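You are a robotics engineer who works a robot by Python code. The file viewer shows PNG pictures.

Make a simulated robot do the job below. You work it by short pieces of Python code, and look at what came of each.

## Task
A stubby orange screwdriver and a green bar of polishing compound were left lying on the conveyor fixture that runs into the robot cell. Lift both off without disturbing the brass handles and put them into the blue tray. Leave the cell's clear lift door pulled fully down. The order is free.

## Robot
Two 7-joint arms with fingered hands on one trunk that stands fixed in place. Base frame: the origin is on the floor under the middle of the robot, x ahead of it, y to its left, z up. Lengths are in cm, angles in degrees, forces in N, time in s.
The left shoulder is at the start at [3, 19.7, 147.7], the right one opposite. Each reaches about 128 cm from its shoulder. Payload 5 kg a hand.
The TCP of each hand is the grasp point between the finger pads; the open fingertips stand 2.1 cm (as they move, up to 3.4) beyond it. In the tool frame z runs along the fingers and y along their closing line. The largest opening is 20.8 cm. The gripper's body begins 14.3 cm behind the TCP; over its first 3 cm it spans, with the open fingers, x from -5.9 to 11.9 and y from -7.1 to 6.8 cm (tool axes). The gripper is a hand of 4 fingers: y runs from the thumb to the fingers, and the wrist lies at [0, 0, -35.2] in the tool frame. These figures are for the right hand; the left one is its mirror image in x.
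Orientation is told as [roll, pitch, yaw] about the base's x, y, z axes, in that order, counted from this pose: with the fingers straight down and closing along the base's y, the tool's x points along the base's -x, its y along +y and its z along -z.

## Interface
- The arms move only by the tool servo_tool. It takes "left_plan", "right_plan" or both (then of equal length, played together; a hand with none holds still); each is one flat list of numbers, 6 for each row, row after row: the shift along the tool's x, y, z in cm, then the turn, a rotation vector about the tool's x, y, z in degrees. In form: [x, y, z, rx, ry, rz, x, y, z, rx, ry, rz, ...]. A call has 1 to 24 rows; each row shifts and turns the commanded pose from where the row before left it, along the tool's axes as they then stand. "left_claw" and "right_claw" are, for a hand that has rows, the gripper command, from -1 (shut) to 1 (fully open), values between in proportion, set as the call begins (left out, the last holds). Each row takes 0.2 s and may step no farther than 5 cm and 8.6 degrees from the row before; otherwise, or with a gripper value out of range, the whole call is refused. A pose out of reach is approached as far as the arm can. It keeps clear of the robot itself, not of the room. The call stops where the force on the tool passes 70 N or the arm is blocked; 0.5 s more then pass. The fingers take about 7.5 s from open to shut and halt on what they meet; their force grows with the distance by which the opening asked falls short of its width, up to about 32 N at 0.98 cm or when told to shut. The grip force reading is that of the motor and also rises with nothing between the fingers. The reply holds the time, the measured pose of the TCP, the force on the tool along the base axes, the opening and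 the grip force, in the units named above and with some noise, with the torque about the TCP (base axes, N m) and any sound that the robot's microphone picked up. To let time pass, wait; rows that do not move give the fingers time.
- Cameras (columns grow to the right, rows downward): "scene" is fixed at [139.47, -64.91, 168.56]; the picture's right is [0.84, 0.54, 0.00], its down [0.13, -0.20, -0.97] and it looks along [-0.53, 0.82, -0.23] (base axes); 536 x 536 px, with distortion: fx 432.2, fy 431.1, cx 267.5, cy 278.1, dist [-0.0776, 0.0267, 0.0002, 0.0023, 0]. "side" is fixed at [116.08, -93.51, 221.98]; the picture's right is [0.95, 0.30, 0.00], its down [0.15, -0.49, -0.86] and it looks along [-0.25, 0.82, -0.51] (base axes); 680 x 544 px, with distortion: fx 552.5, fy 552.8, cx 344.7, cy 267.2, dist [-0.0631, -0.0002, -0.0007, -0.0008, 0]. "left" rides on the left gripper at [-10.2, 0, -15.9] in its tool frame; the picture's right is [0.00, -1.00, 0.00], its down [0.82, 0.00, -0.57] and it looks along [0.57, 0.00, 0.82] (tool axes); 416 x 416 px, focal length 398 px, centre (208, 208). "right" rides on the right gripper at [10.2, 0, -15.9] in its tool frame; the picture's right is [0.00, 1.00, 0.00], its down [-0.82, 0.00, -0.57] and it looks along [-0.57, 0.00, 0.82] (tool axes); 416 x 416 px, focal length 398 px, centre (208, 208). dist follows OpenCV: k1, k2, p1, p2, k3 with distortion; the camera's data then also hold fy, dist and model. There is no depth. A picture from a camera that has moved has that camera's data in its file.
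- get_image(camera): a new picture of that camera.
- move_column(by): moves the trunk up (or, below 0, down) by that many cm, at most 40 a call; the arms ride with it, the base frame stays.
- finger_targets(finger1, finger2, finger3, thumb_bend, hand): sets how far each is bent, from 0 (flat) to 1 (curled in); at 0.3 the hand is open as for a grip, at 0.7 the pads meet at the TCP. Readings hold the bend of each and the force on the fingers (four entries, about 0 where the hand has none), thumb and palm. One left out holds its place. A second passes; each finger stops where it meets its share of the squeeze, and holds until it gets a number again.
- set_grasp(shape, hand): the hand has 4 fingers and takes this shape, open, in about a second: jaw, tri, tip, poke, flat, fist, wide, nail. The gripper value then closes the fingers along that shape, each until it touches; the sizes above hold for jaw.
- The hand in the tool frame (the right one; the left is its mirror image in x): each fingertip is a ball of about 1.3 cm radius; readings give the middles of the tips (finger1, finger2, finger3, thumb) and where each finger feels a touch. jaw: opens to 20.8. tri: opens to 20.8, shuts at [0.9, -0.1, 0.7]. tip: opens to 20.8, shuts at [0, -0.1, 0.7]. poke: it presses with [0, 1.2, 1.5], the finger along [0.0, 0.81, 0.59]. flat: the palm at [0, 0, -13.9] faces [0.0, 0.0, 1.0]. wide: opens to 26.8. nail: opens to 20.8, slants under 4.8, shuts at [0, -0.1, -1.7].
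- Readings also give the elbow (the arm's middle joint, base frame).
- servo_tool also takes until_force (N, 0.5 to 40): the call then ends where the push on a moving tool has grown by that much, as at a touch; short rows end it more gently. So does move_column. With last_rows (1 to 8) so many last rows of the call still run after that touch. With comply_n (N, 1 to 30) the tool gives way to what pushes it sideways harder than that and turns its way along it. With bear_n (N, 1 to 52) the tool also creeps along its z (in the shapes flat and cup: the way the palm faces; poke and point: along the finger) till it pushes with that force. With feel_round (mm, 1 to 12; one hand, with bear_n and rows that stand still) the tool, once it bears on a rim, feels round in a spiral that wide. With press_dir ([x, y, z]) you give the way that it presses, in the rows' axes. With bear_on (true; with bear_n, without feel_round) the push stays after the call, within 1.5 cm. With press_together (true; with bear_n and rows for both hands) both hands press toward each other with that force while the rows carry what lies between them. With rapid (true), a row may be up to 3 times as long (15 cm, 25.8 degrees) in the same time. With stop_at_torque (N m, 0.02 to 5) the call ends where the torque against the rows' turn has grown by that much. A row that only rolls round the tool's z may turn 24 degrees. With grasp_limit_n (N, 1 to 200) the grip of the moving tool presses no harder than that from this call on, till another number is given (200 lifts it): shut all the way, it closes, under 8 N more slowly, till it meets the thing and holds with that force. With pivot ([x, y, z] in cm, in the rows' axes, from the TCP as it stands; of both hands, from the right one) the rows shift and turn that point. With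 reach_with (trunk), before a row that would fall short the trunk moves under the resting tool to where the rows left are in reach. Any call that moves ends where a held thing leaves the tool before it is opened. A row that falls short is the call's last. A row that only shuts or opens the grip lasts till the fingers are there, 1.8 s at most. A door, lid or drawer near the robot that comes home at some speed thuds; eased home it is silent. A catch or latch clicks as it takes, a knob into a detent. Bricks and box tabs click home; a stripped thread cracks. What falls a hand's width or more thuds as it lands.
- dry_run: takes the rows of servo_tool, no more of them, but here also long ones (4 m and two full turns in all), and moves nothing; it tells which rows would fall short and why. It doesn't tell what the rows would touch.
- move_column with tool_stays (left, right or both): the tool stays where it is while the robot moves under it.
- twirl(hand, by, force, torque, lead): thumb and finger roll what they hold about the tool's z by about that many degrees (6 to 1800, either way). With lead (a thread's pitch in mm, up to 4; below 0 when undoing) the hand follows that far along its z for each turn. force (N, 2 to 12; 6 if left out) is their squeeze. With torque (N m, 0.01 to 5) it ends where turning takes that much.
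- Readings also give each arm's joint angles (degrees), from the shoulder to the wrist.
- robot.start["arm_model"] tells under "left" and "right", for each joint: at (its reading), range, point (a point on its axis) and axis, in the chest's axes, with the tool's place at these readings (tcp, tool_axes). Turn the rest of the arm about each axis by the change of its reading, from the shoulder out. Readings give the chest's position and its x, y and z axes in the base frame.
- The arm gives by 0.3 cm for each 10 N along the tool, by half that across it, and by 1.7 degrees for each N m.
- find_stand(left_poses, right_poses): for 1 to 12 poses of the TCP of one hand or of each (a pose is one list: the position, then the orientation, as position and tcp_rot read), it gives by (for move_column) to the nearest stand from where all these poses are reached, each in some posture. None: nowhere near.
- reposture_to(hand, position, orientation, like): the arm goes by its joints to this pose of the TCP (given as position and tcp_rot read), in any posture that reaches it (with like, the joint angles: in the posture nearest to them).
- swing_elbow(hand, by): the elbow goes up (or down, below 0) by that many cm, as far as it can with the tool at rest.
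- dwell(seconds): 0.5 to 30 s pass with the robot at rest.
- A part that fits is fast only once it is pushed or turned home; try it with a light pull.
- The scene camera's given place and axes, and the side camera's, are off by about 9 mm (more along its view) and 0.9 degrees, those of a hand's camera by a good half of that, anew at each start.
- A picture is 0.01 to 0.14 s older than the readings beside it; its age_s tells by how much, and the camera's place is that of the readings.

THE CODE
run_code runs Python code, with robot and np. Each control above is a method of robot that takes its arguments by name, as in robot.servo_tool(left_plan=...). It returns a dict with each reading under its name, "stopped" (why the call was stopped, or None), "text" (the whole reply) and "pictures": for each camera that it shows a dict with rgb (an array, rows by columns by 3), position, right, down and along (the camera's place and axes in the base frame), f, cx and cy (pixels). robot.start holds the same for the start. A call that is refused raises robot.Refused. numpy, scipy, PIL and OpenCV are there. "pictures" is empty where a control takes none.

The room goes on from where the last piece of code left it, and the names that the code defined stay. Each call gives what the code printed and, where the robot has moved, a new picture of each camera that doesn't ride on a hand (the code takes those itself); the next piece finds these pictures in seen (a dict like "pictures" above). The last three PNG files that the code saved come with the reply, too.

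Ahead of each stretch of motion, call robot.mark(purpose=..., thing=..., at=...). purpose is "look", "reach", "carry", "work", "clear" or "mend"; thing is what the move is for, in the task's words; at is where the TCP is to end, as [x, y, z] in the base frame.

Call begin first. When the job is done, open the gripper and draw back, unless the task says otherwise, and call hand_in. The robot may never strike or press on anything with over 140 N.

Request:
begin()

```text
The code runs in /workdir/runs/start0.
clock: 0.0
left_position: [29.93, 34.04, 155.95]
left_tcp_rot: [-0.2, 0.0, -0.1]
left_wrist_force: [0.4, -0.6, -0.4]
left_torque: [0.0, 0.0, -0.03]
left_grip_width: 20.77
left_gripper_force: 0.0
left_shape: jaw
left_bend: [0.3, 0.3, 0.3, 0.3]
left_finger forces: [0.0, 0.0, 0.1, 0.0, 0.0, 0.0]
left_fingertips: [[-3.77, 11.64, 0.73], [0.09, 11.77, 0.8], [3.73, 11.76, 0.74], [0.02, -12.03, 0.59]]
left_joint angles: [14.1, -27.5, 10.5, 120.7, -15.2, 84.8, 86.5]
left_elbow: [-14.29, 29.95, 191.28]
right_position: [54.56, 8.66, 157.49]
right_tcp_rot: [0.0, 0.2, -0.1]
right_wrist_force: [0.2, -0.4, 0.0]
right_torque: [-0.01, -0.01, 0.0]
right_grip_width: 20.8
right_gripper_force: 0.1
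right_shape: jaw
right_bend: [0.3, 0.3, 0.3, 0.3]
right_finger forces: [0.0, 0.0, 0.0, 0.1, 0.0, 0.1]
right_fingertips: [[3.67, 11.57, 0.85], [0.0, 11.63, 0.89], [-3.74, 11.61, 0.87], [0.0, -11.84, 0.54]]
right_joint angles: [-34.9, 23.4, 6.2, 84.5, -17.5, 85.8, -45.8]
right_elbow: [21.43, -21.46, 191.9]
trunk travel left (down, up): [-33.0, 16.0]
chest position: [0.27, 0.31, 147.57]
chest axes: [[1.0, 0.0, -0.002], [0.0, 1.0, -0.0013], [0.002, 0.0013, 1.0]]
at 0 s; pictures: scene, side
```

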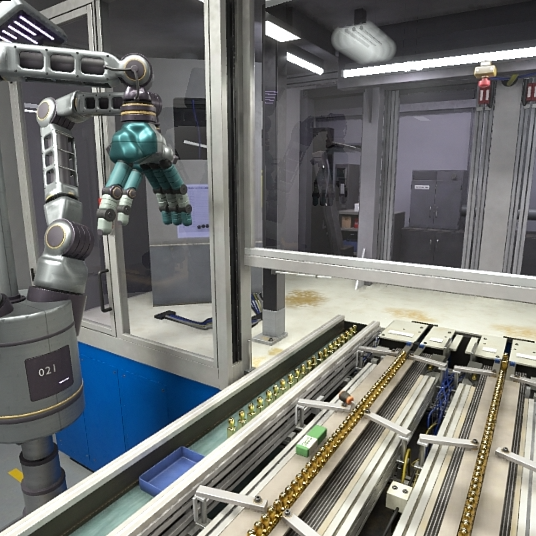

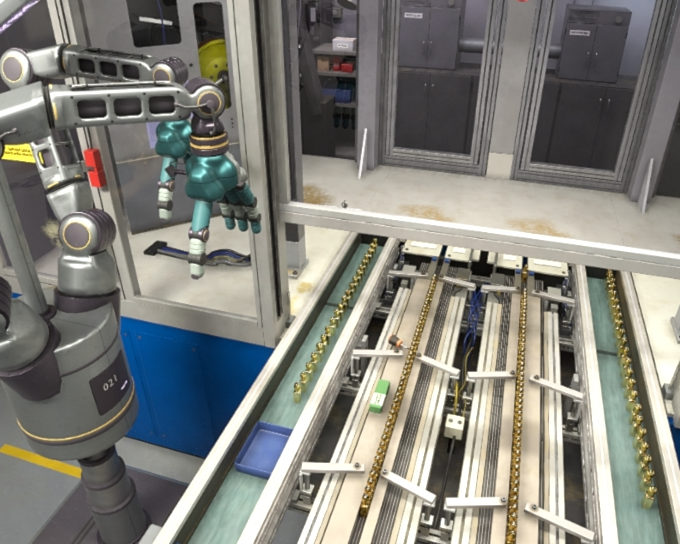

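```python
import cv2, json
from PIL import Image
print(robot.start.keys())
P={}
for c in ['scene','side','left','right']:
    r=robot.get_image(camera=c)
    P[c]=r['pictures'][c]
    print(c,{k:v for k,v in P[c].items() if k!='rgb'})
    Image.fromarray(P[c]['rgb']).save(f'{c}0.png')
print(robot.start['arm_model'])
def crop(img,x0,y0,x1,y1,s,name,grid=20):
    im=cv2.resize(img[y0:y1,x0:x1],None,fx=s,fy=s,interpolation=cv2.INTER_CUBIC).copy()
    if grid:
        for x in range((x0//grid+1)*grid,x1,grid):
            X=int((x-x0+0.5)*s)
            cv2.line(im,(X,0),(X,8),(255,0,0),1); cv2.putText(im,str(x),(X-12,20),0,0.4,(255,0,0),1)
        for y in range((y0//grid+1)*grid,y1,grid):
            Y=int((y-y0+0.5)*s)
            cv2.line(im,(0,Y),(8,Y),(255,0,0),1); cv2.putText(im,str(y),(10,Y+4),0,0.4,(255,0,0),1)
    Image.fromarray(im).save(name)
crop(P['scene']['rgb'],0,0,536,536,2,'a.png',50)
crop(P['side']['rgb'],0,0,680,544,2,'b.png',50)
Image.fromarray(np.hstack([P['left']['rgb'],P['right']['rgb']])).resize((1664,832)).save('c.png')
```

```text
dict_keys(['stopped', 'text', 'clock', 'left_position', 'left_tcp_rot', 'left_wrist_force', 'left_torque', 'left_grip_width', 'left_gripper_force', 'left_shape', 'left_bend', 'left_finger forces', 'left_fingertips', 'left_joint angles', 'left_elbow', 'right_position', 'right_tcp_rot', 'right_wrist_force', 'right_torque', 'right_grip_width', 'right_gripper_force', 'right_shape', 'right_bend', 'right_finger forces', 'right_fingertips', 'right_joint angles', 'right_elbow', 'trunk travel left (down, up)', 'chest position', 'chest axes', 'pictures', 'arm_model'])
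scene {'position': array([139.47, -64.91, 168.56]), 'right': array([0.8409, 0.5411, 0.    ]), 'down': array([ 0.1262, -0.1961, -0.9724]), 'along': array([-0.5262,  0.8178, -0.2331]), 'f': 432.2, 'cx': 267.5, 'cy': 278.1, 'fy': 431.1, 'dist': array([-0.0776,  0.0267,  0.0002,  0.0023,  0.    ]), 'model': 'radial', 'age_s': 0.087}
side {'position': array([116.08, -93.51, 221.98]), 'right': array([0.955 , 0.2965, 0.    ]), 'down': array([ 0.1516, -0.4884, -0.8594]), 'along': array([-0.2548,  0.8207, -0.5114]), 'f': 552.5, 'cx': 344.7, 'cy': 267.2, 'fy': 552.8, 'dist': array([-0.0631, -0.0002, -0.0007, -0.0008,  0.    ]), 'model': 'radial', 'age_s': 0.087}
left {'position': array([ 40.19,  34.18, 172.09]), 'right': array([ 0.0044, -1.    ,  0.0019]), 'down': array([-0.8199, -0.0026,  0.5725]), 'along': array([-0.5725, -0.004 , -0.8199]), 'f': 397.6, 'cx': 208.0, 'cy': 208.0, 'age_s': 0.083}
right {'position': array([ 44.46,   8.79, 173.34]), 'right': array([ 0.0045,  1.    , -0.0017]), 'down': array([ 0.8206, -0.0027,  0.5715]), 'along': array([ 0.5715, -0.004 , -0.8206]), 'f': 397.6, 'cx': 208.0, 'cy': 208.0, 'age_s': 0.089}
{'left': {'at': [14.08, -27.49, 10.54, 120.73, -15.21, 84.82, 86.53], 'range': [[-129.0, 129.0], [-84.0, 118.0], [-147.0, 147.0], [2.0, 147.0], [-164.0, 164.0], [-115.0, 115.0], [-172.0, 172.0]], 'point': [[2.74, 13.42, -16.53], [2.7, 19.5, 0.2], [-3.75, 22.33, 12.71], [-14.97, 29.76, 43.67], [-0.62, 31.76, 46.59], [29.24, 33.57, 43.97], [29.26, 33.58, 36.97]], 'axis': [[-0.0019, 0.3417, 0.9398], [-0.2426, 0.9116, -0.3319], [0.4495, -0.1976, -0.8712], [-0.0812, 0.9622, -0.2601], [-0.9944, -0.0604, 0.0871], [-0.0605, 0.9982, 0.0013], [-0.003, -0.0015, 1.0]], 'slides': [False, False, False, False, False, False, False], 'tcp': [29.34, 33.62, 8.75], 'tool_axes':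 [[-1.0, 0.0001, -0.003], [0.0001, 1.0, 0.0015], [0.003, 0.0015, -1.0]]}, 'right': {'at': [-34.89, 23.44, 6.18, 84.51, -17.55, 85.83, -45.79], 'range': [[-129.0, 129.0], [-84.0, 118.0], [-147.0, 147.0], [2.0, 147.0], [-164.0, 164.0], [-115.0, 115.0], [-172.0, 172.0]], 'point': [[2.74, -13.75, -16.56], [2.7, -19.88, 0.15], [7.36, -21.34, 13.65], [21.18, -21.71, 44.45], [32.39, -12.6, 47.57], [53.86, 8.29, 45.49], [53.88, 8.3, 38.49]], 'axis': [[0.0019, 0.3441, -0.9389], [-0.5726, 0.7702, 0.2811], [0.3244, -0.1021, 0.9404], [-0.6503, 0.6979, 0.3001], [0.7149, 0.6958, -0.0693], [-0.6975, 0.7165, -0.0008], [0.003, 0.0018, -1.0]], 'slides': [False, False, False, False, False, False, False], 'tcp': [53.97, 8.36, 10.28], 'tool_axes': [[-1.0, -0.0004, -0.003], [-0.0004, 1.0, 0.0018], [0.003, 0.0018, -1.0]]}}
at 0 s; pictures: a.png, b.png, c.png
```

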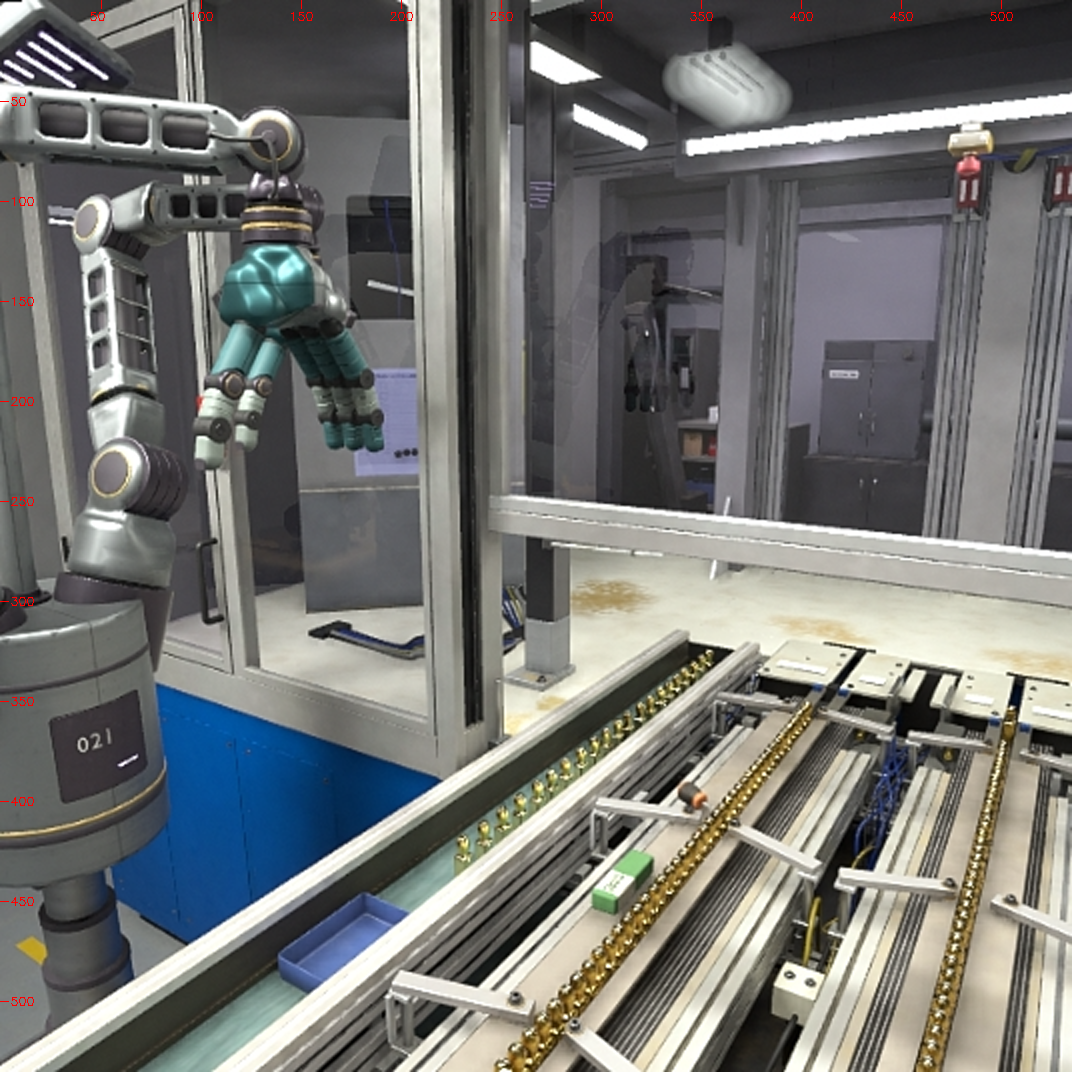

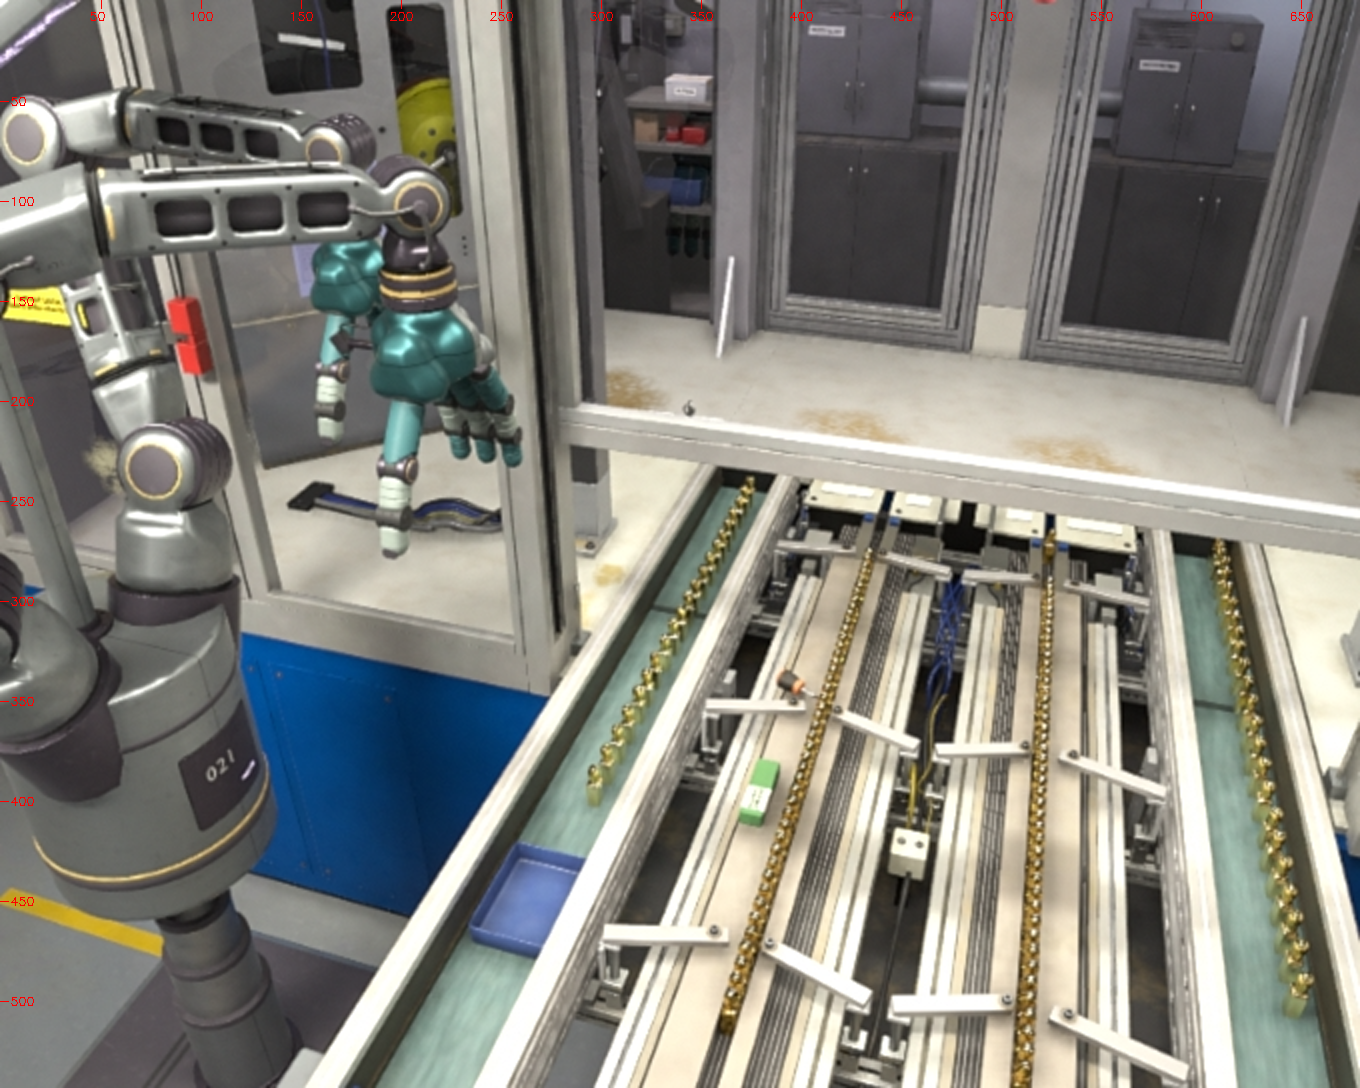

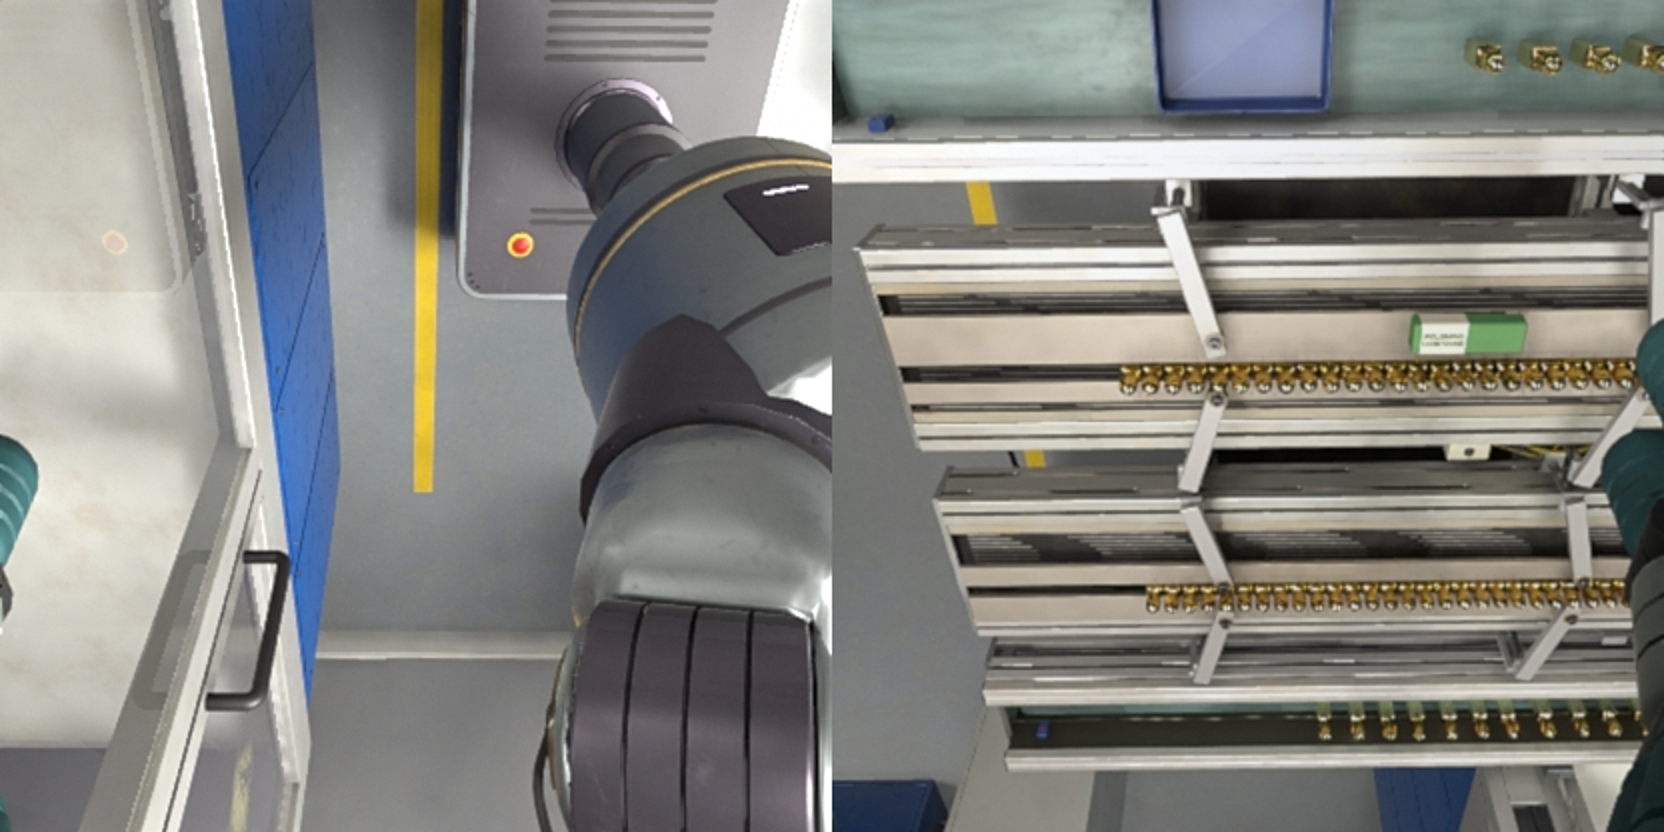

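```python
def ray(cam,u,v):
    K=np.array([[cam['f'],0,cam['cx']],[0,cam.get('fy',cam['f']),cam['cy']],[0,0,1]])
    d=np.array(cam.get('dist',np.zeros(5)),float)
    p=cv2.undistortPoints(np.array([[[u,v]]],float),K,d)[0,0]
    r=np.array(cam['right'])*p[0]+np.array(cam['down'])*p[1]+np.array(cam['along'])
    return np.array(cam['position'],float),r/np.linalg.norm(r)
def proj(cam,X):
    X=np.atleast_2d(np.array(X,float))-np.array(cam['position'])
    c=np.stack([X@np.array(cam['right']),X@np.array(cam['down']),X@np.array(cam['along'])],1)
    K=np.array([[cam['f'],0,cam['cx']],[0,cam.get('fy',cam['f']),cam['cy']],[0,0,1]])
    d=np.array(cam.get('dist',np.zeros(5)),float)
    return cv2.projectPoints(c,np.zeros(3),np.zeros(3),K,d)[0][:,0]
def tri(*obs):
    A=np.zeros((3,3));b=np.zeros(3);rs=[]
    for cam,u,v in obs:
        o,r=ray(cam,u,v);M=np.eye(3)-np.outer(r,r);A+=M;b+=M@o;rs.append((o,M))
    X=np.linalg.solve(A,b)
    return X.round(2),[round(float(np.linalg.norm(M@(X-o))),2) for o,M in rs]
def onplane(cam,u,v,val,ax=2):
    o,r=ray(cam,u,v);return (o+r*(val-o[ax])/r[ax]).round(2)
crop(P['scene']['rgb'],270,350,420,480,8,'a.png',10)
crop(P['side']['rgb'],330,300,480,440,8,'b.png',10)
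crop(P['right']['rgb'],140,0,416,260,4,'c.png',20)
```

```text
at 0 s; pictures: a.png, b.png, c.png
```

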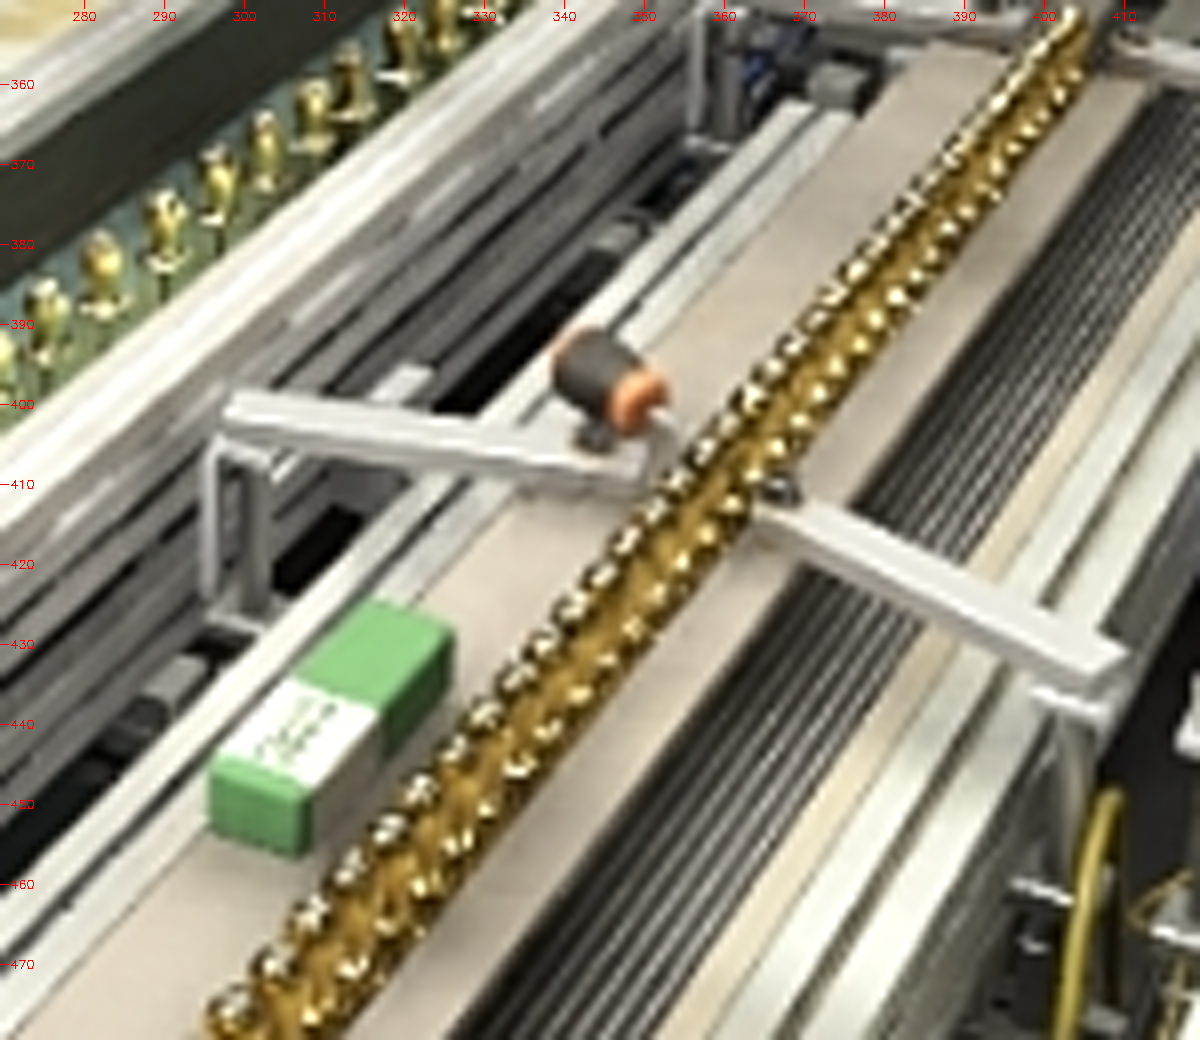

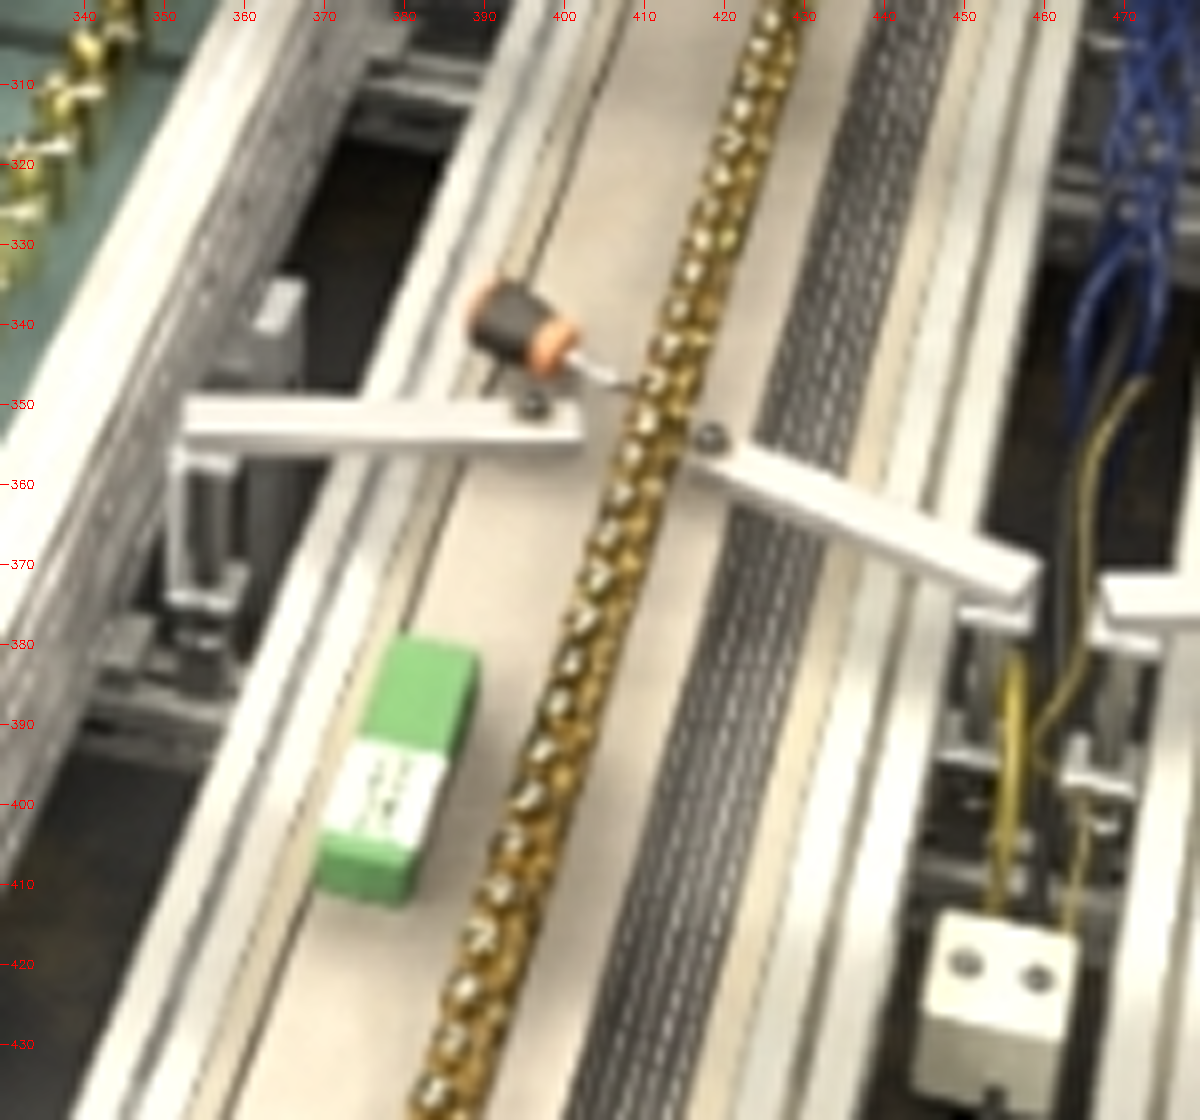

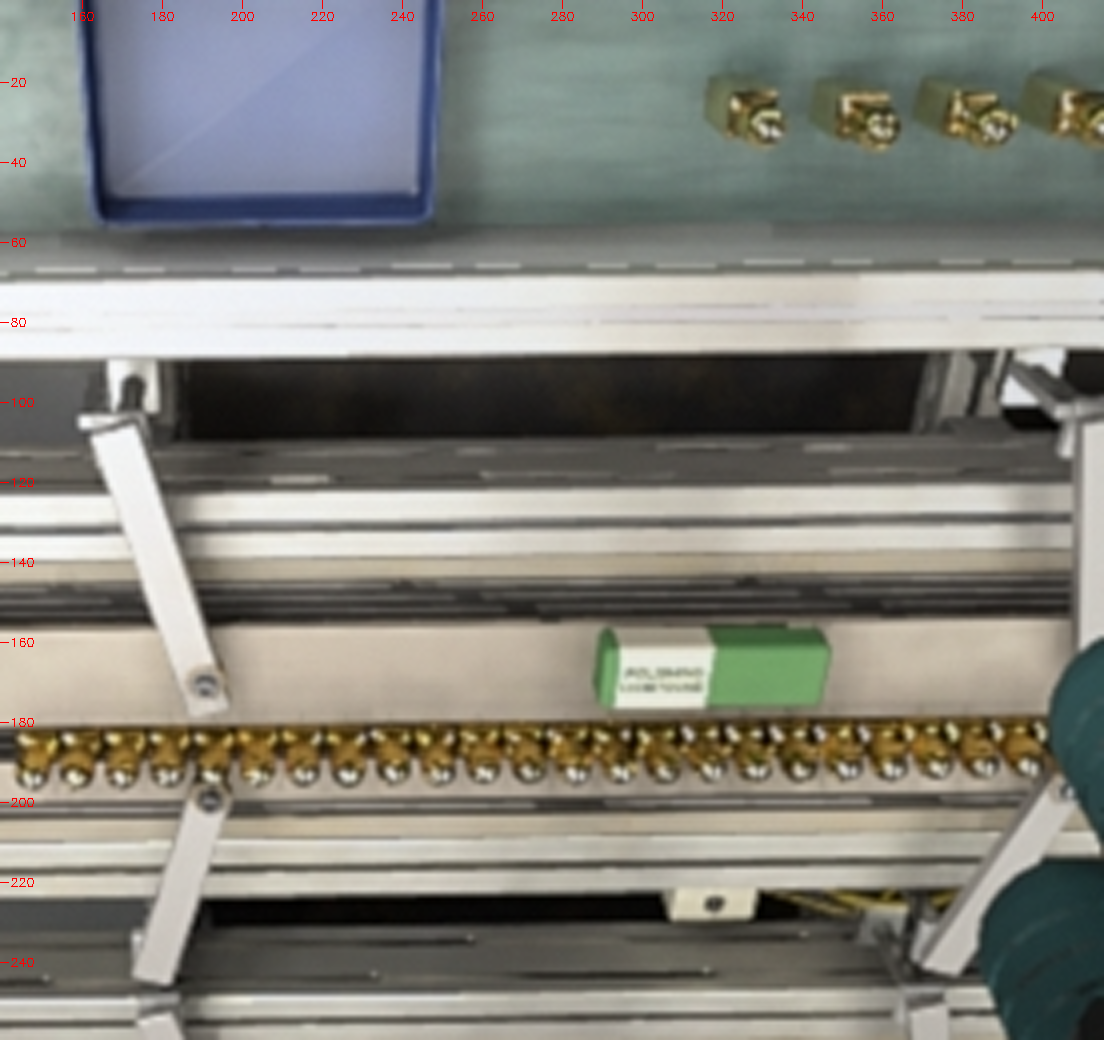

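```python
crop(P['scene']['rgb'],120,400,320,536,6,'a.png',10)
crop(P['side']['rgb'],220,400,460,544,6,'b.png',10)
crop(P['scene']['rgb'],360,380,536,536,6,'c.png',10)
```

```text
at 0 s; pictures: a.png, b.png, c.png
```

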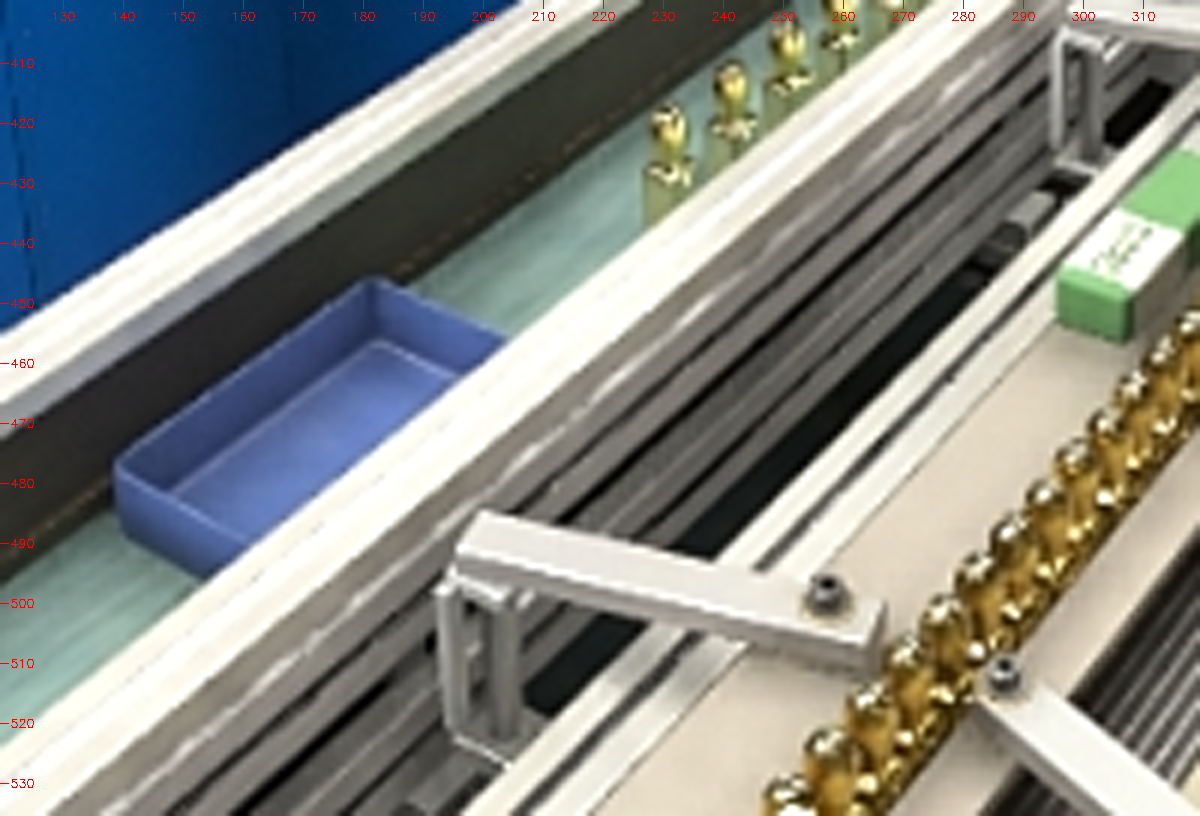

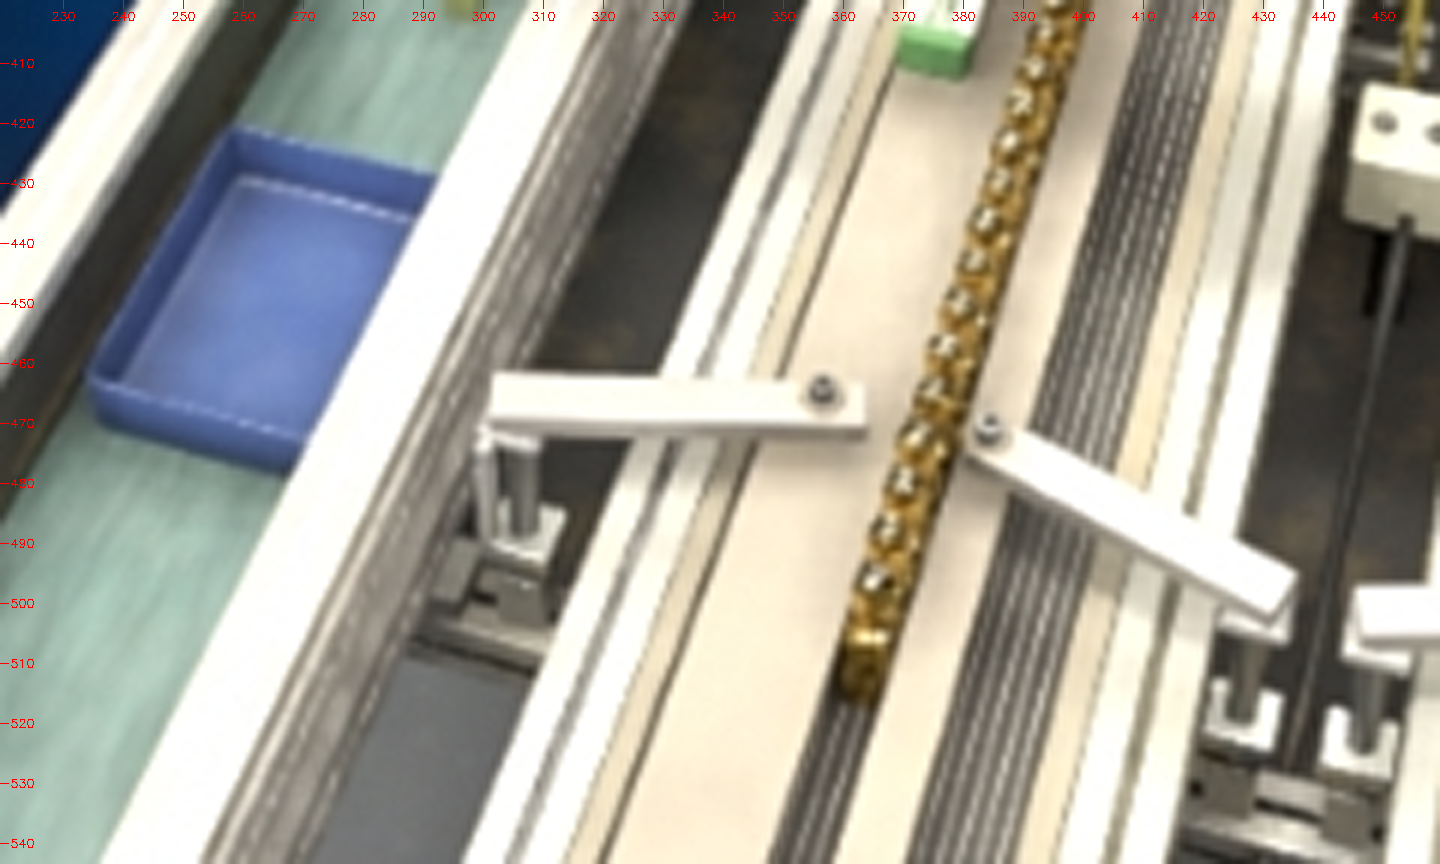

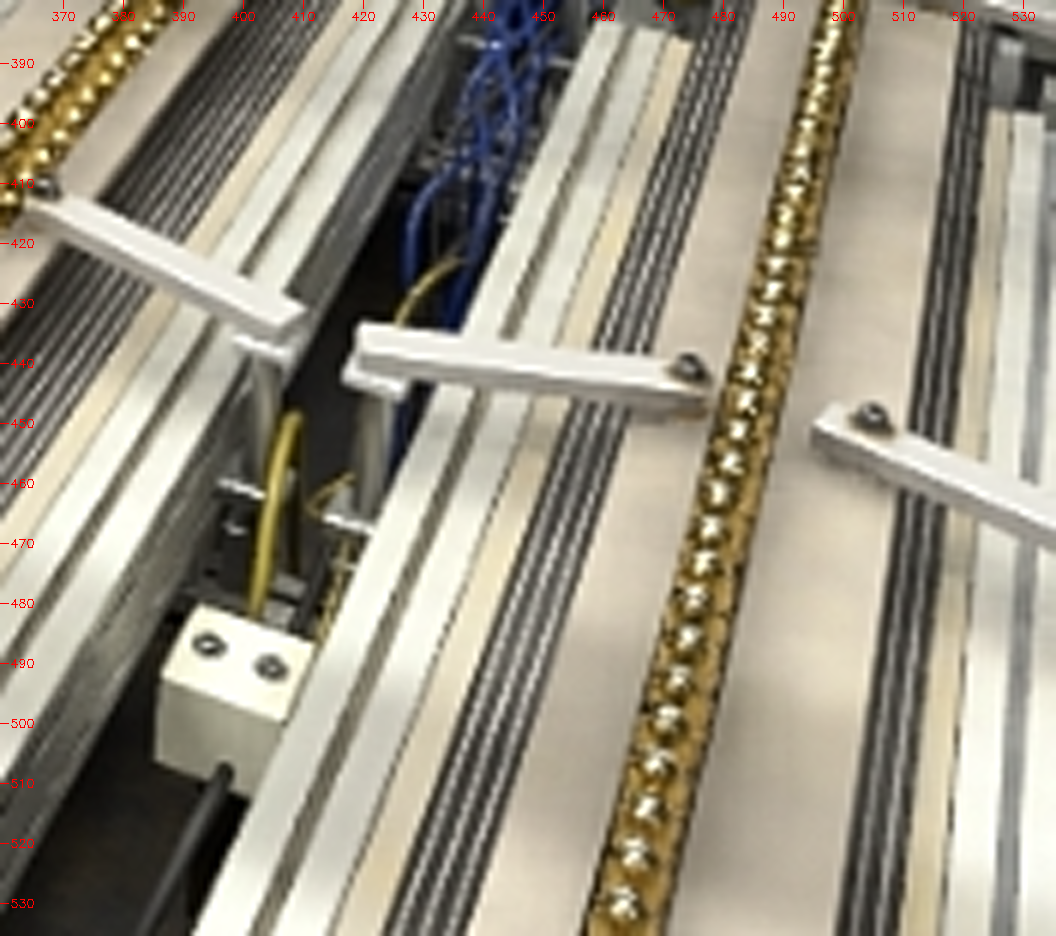

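```python
from scipy.spatial.transform import Rotation as Rot
R0=np.diag([-1.,1,-1])
def Rof(rpy): return Rot.from_euler('xyz',rpy,degrees=True).as_matrix()@R0
def rpyof(R): return Rot.from_matrix(R@R0.T).as_euler('xyz',degrees=True)
s=robot.start
tips={}
for h in ['left','right']:
    tips[h]=np.array(s[h+'_position'])+np.array(s[h+'_fingertips'])@Rof(s[h+'_tcp_rot']).T
def crop(img,x0,y0,x1,y1,s,name,grid=20,pts=None,col=(255,0,255)):
    im=cv2.resize(img[y0:y1,x0:x1],None,fx=s,fy=s,interpolation=cv2.INTER_CUBIC).copy()
    if grid:
        for x in range((x0//grid+1)*grid,x1,grid):
            X=int((x-x0+0.5)*s)
            cv2.line(im,(X,0),(X,8),(255,0,0),1); cv2.putText(im,str(x),(X-12,20),0,0.4,(255,0,0),1)
        for y in range((y0//grid+1)*grid,y1,grid):
            Y=int((y-y0+0.5)*s)
            cv2.line(im,(0,Y),(8,Y),(255,0,0),1); cv2.putText(im,str(y),(10,Y+4),0,0.4,(255,0,0),1)
    if pts is not None:
        for p in pts:
            cv2.drawMarker(im,(int((p[0]-x0+.5)*s),int((p[1]-y0+.5)*s)),col,cv2.MARKER_CROSS,10,1)
    if name: Image.fromarray(im).save(name)
    return im
T=np.vstack([tips['left'],tips['right']])
print(T, proj(P['scene'],T),proj(P['side'],T))
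a=crop(P['scene']['rgb'],85,180,205,250,8,None,10,proj(P['scene'],T))
b=crop(P['side']['rgb'],150,190,270,290,8,None,10,proj(P['side'],T))
Image.fromarray(np.vstack([a,b])).save('a.png')
crop(P['side']['rgb'],430,350,630,544,6,'b.png',10)
_=crop(P['right']['rgb'],140,190,416,390,5,'c.png',20)
```

```text
[[ 33.72030531  45.6707833  155.17937326]
 [ 29.86053765  45.80727493 155.10891991]
 [ 26.22052611  45.80383744 155.16895445]
 [ 29.88900026  22.00806704 155.40199613]
 [ 50.90725435  20.23639287 156.65281587]
 [ 54.57719149  20.28998771 156.60000542]
 [ 58.31719792  20.26346013 156.60695026]
 [ 54.53745036  -3.17997868 156.95000329]] [[183.755124   214.8316011 ]
 [176.0109677  214.51508935]
 [168.6370192  213.90210101]
 [121.43289335 219.67365694]
 [165.14700862 219.48447114]
 [174.82624751 220.33425798]
 [184.82219275 221.03600932]
 [102.12589767 228.01947333]] [[223.16579268 192.21133159]
 [212.27662092 190.8402953 ]
 [201.89023682 189.35016773]
 [169.67558348 222.46820998]
 [235.05205451 231.43963845]
 [247.95697432 233.43570393]
 [261.13982607 235.42830449]
 [201.61716428 278.08958096]]
at 0 s; pictures: a.png, b.png, c.png
```

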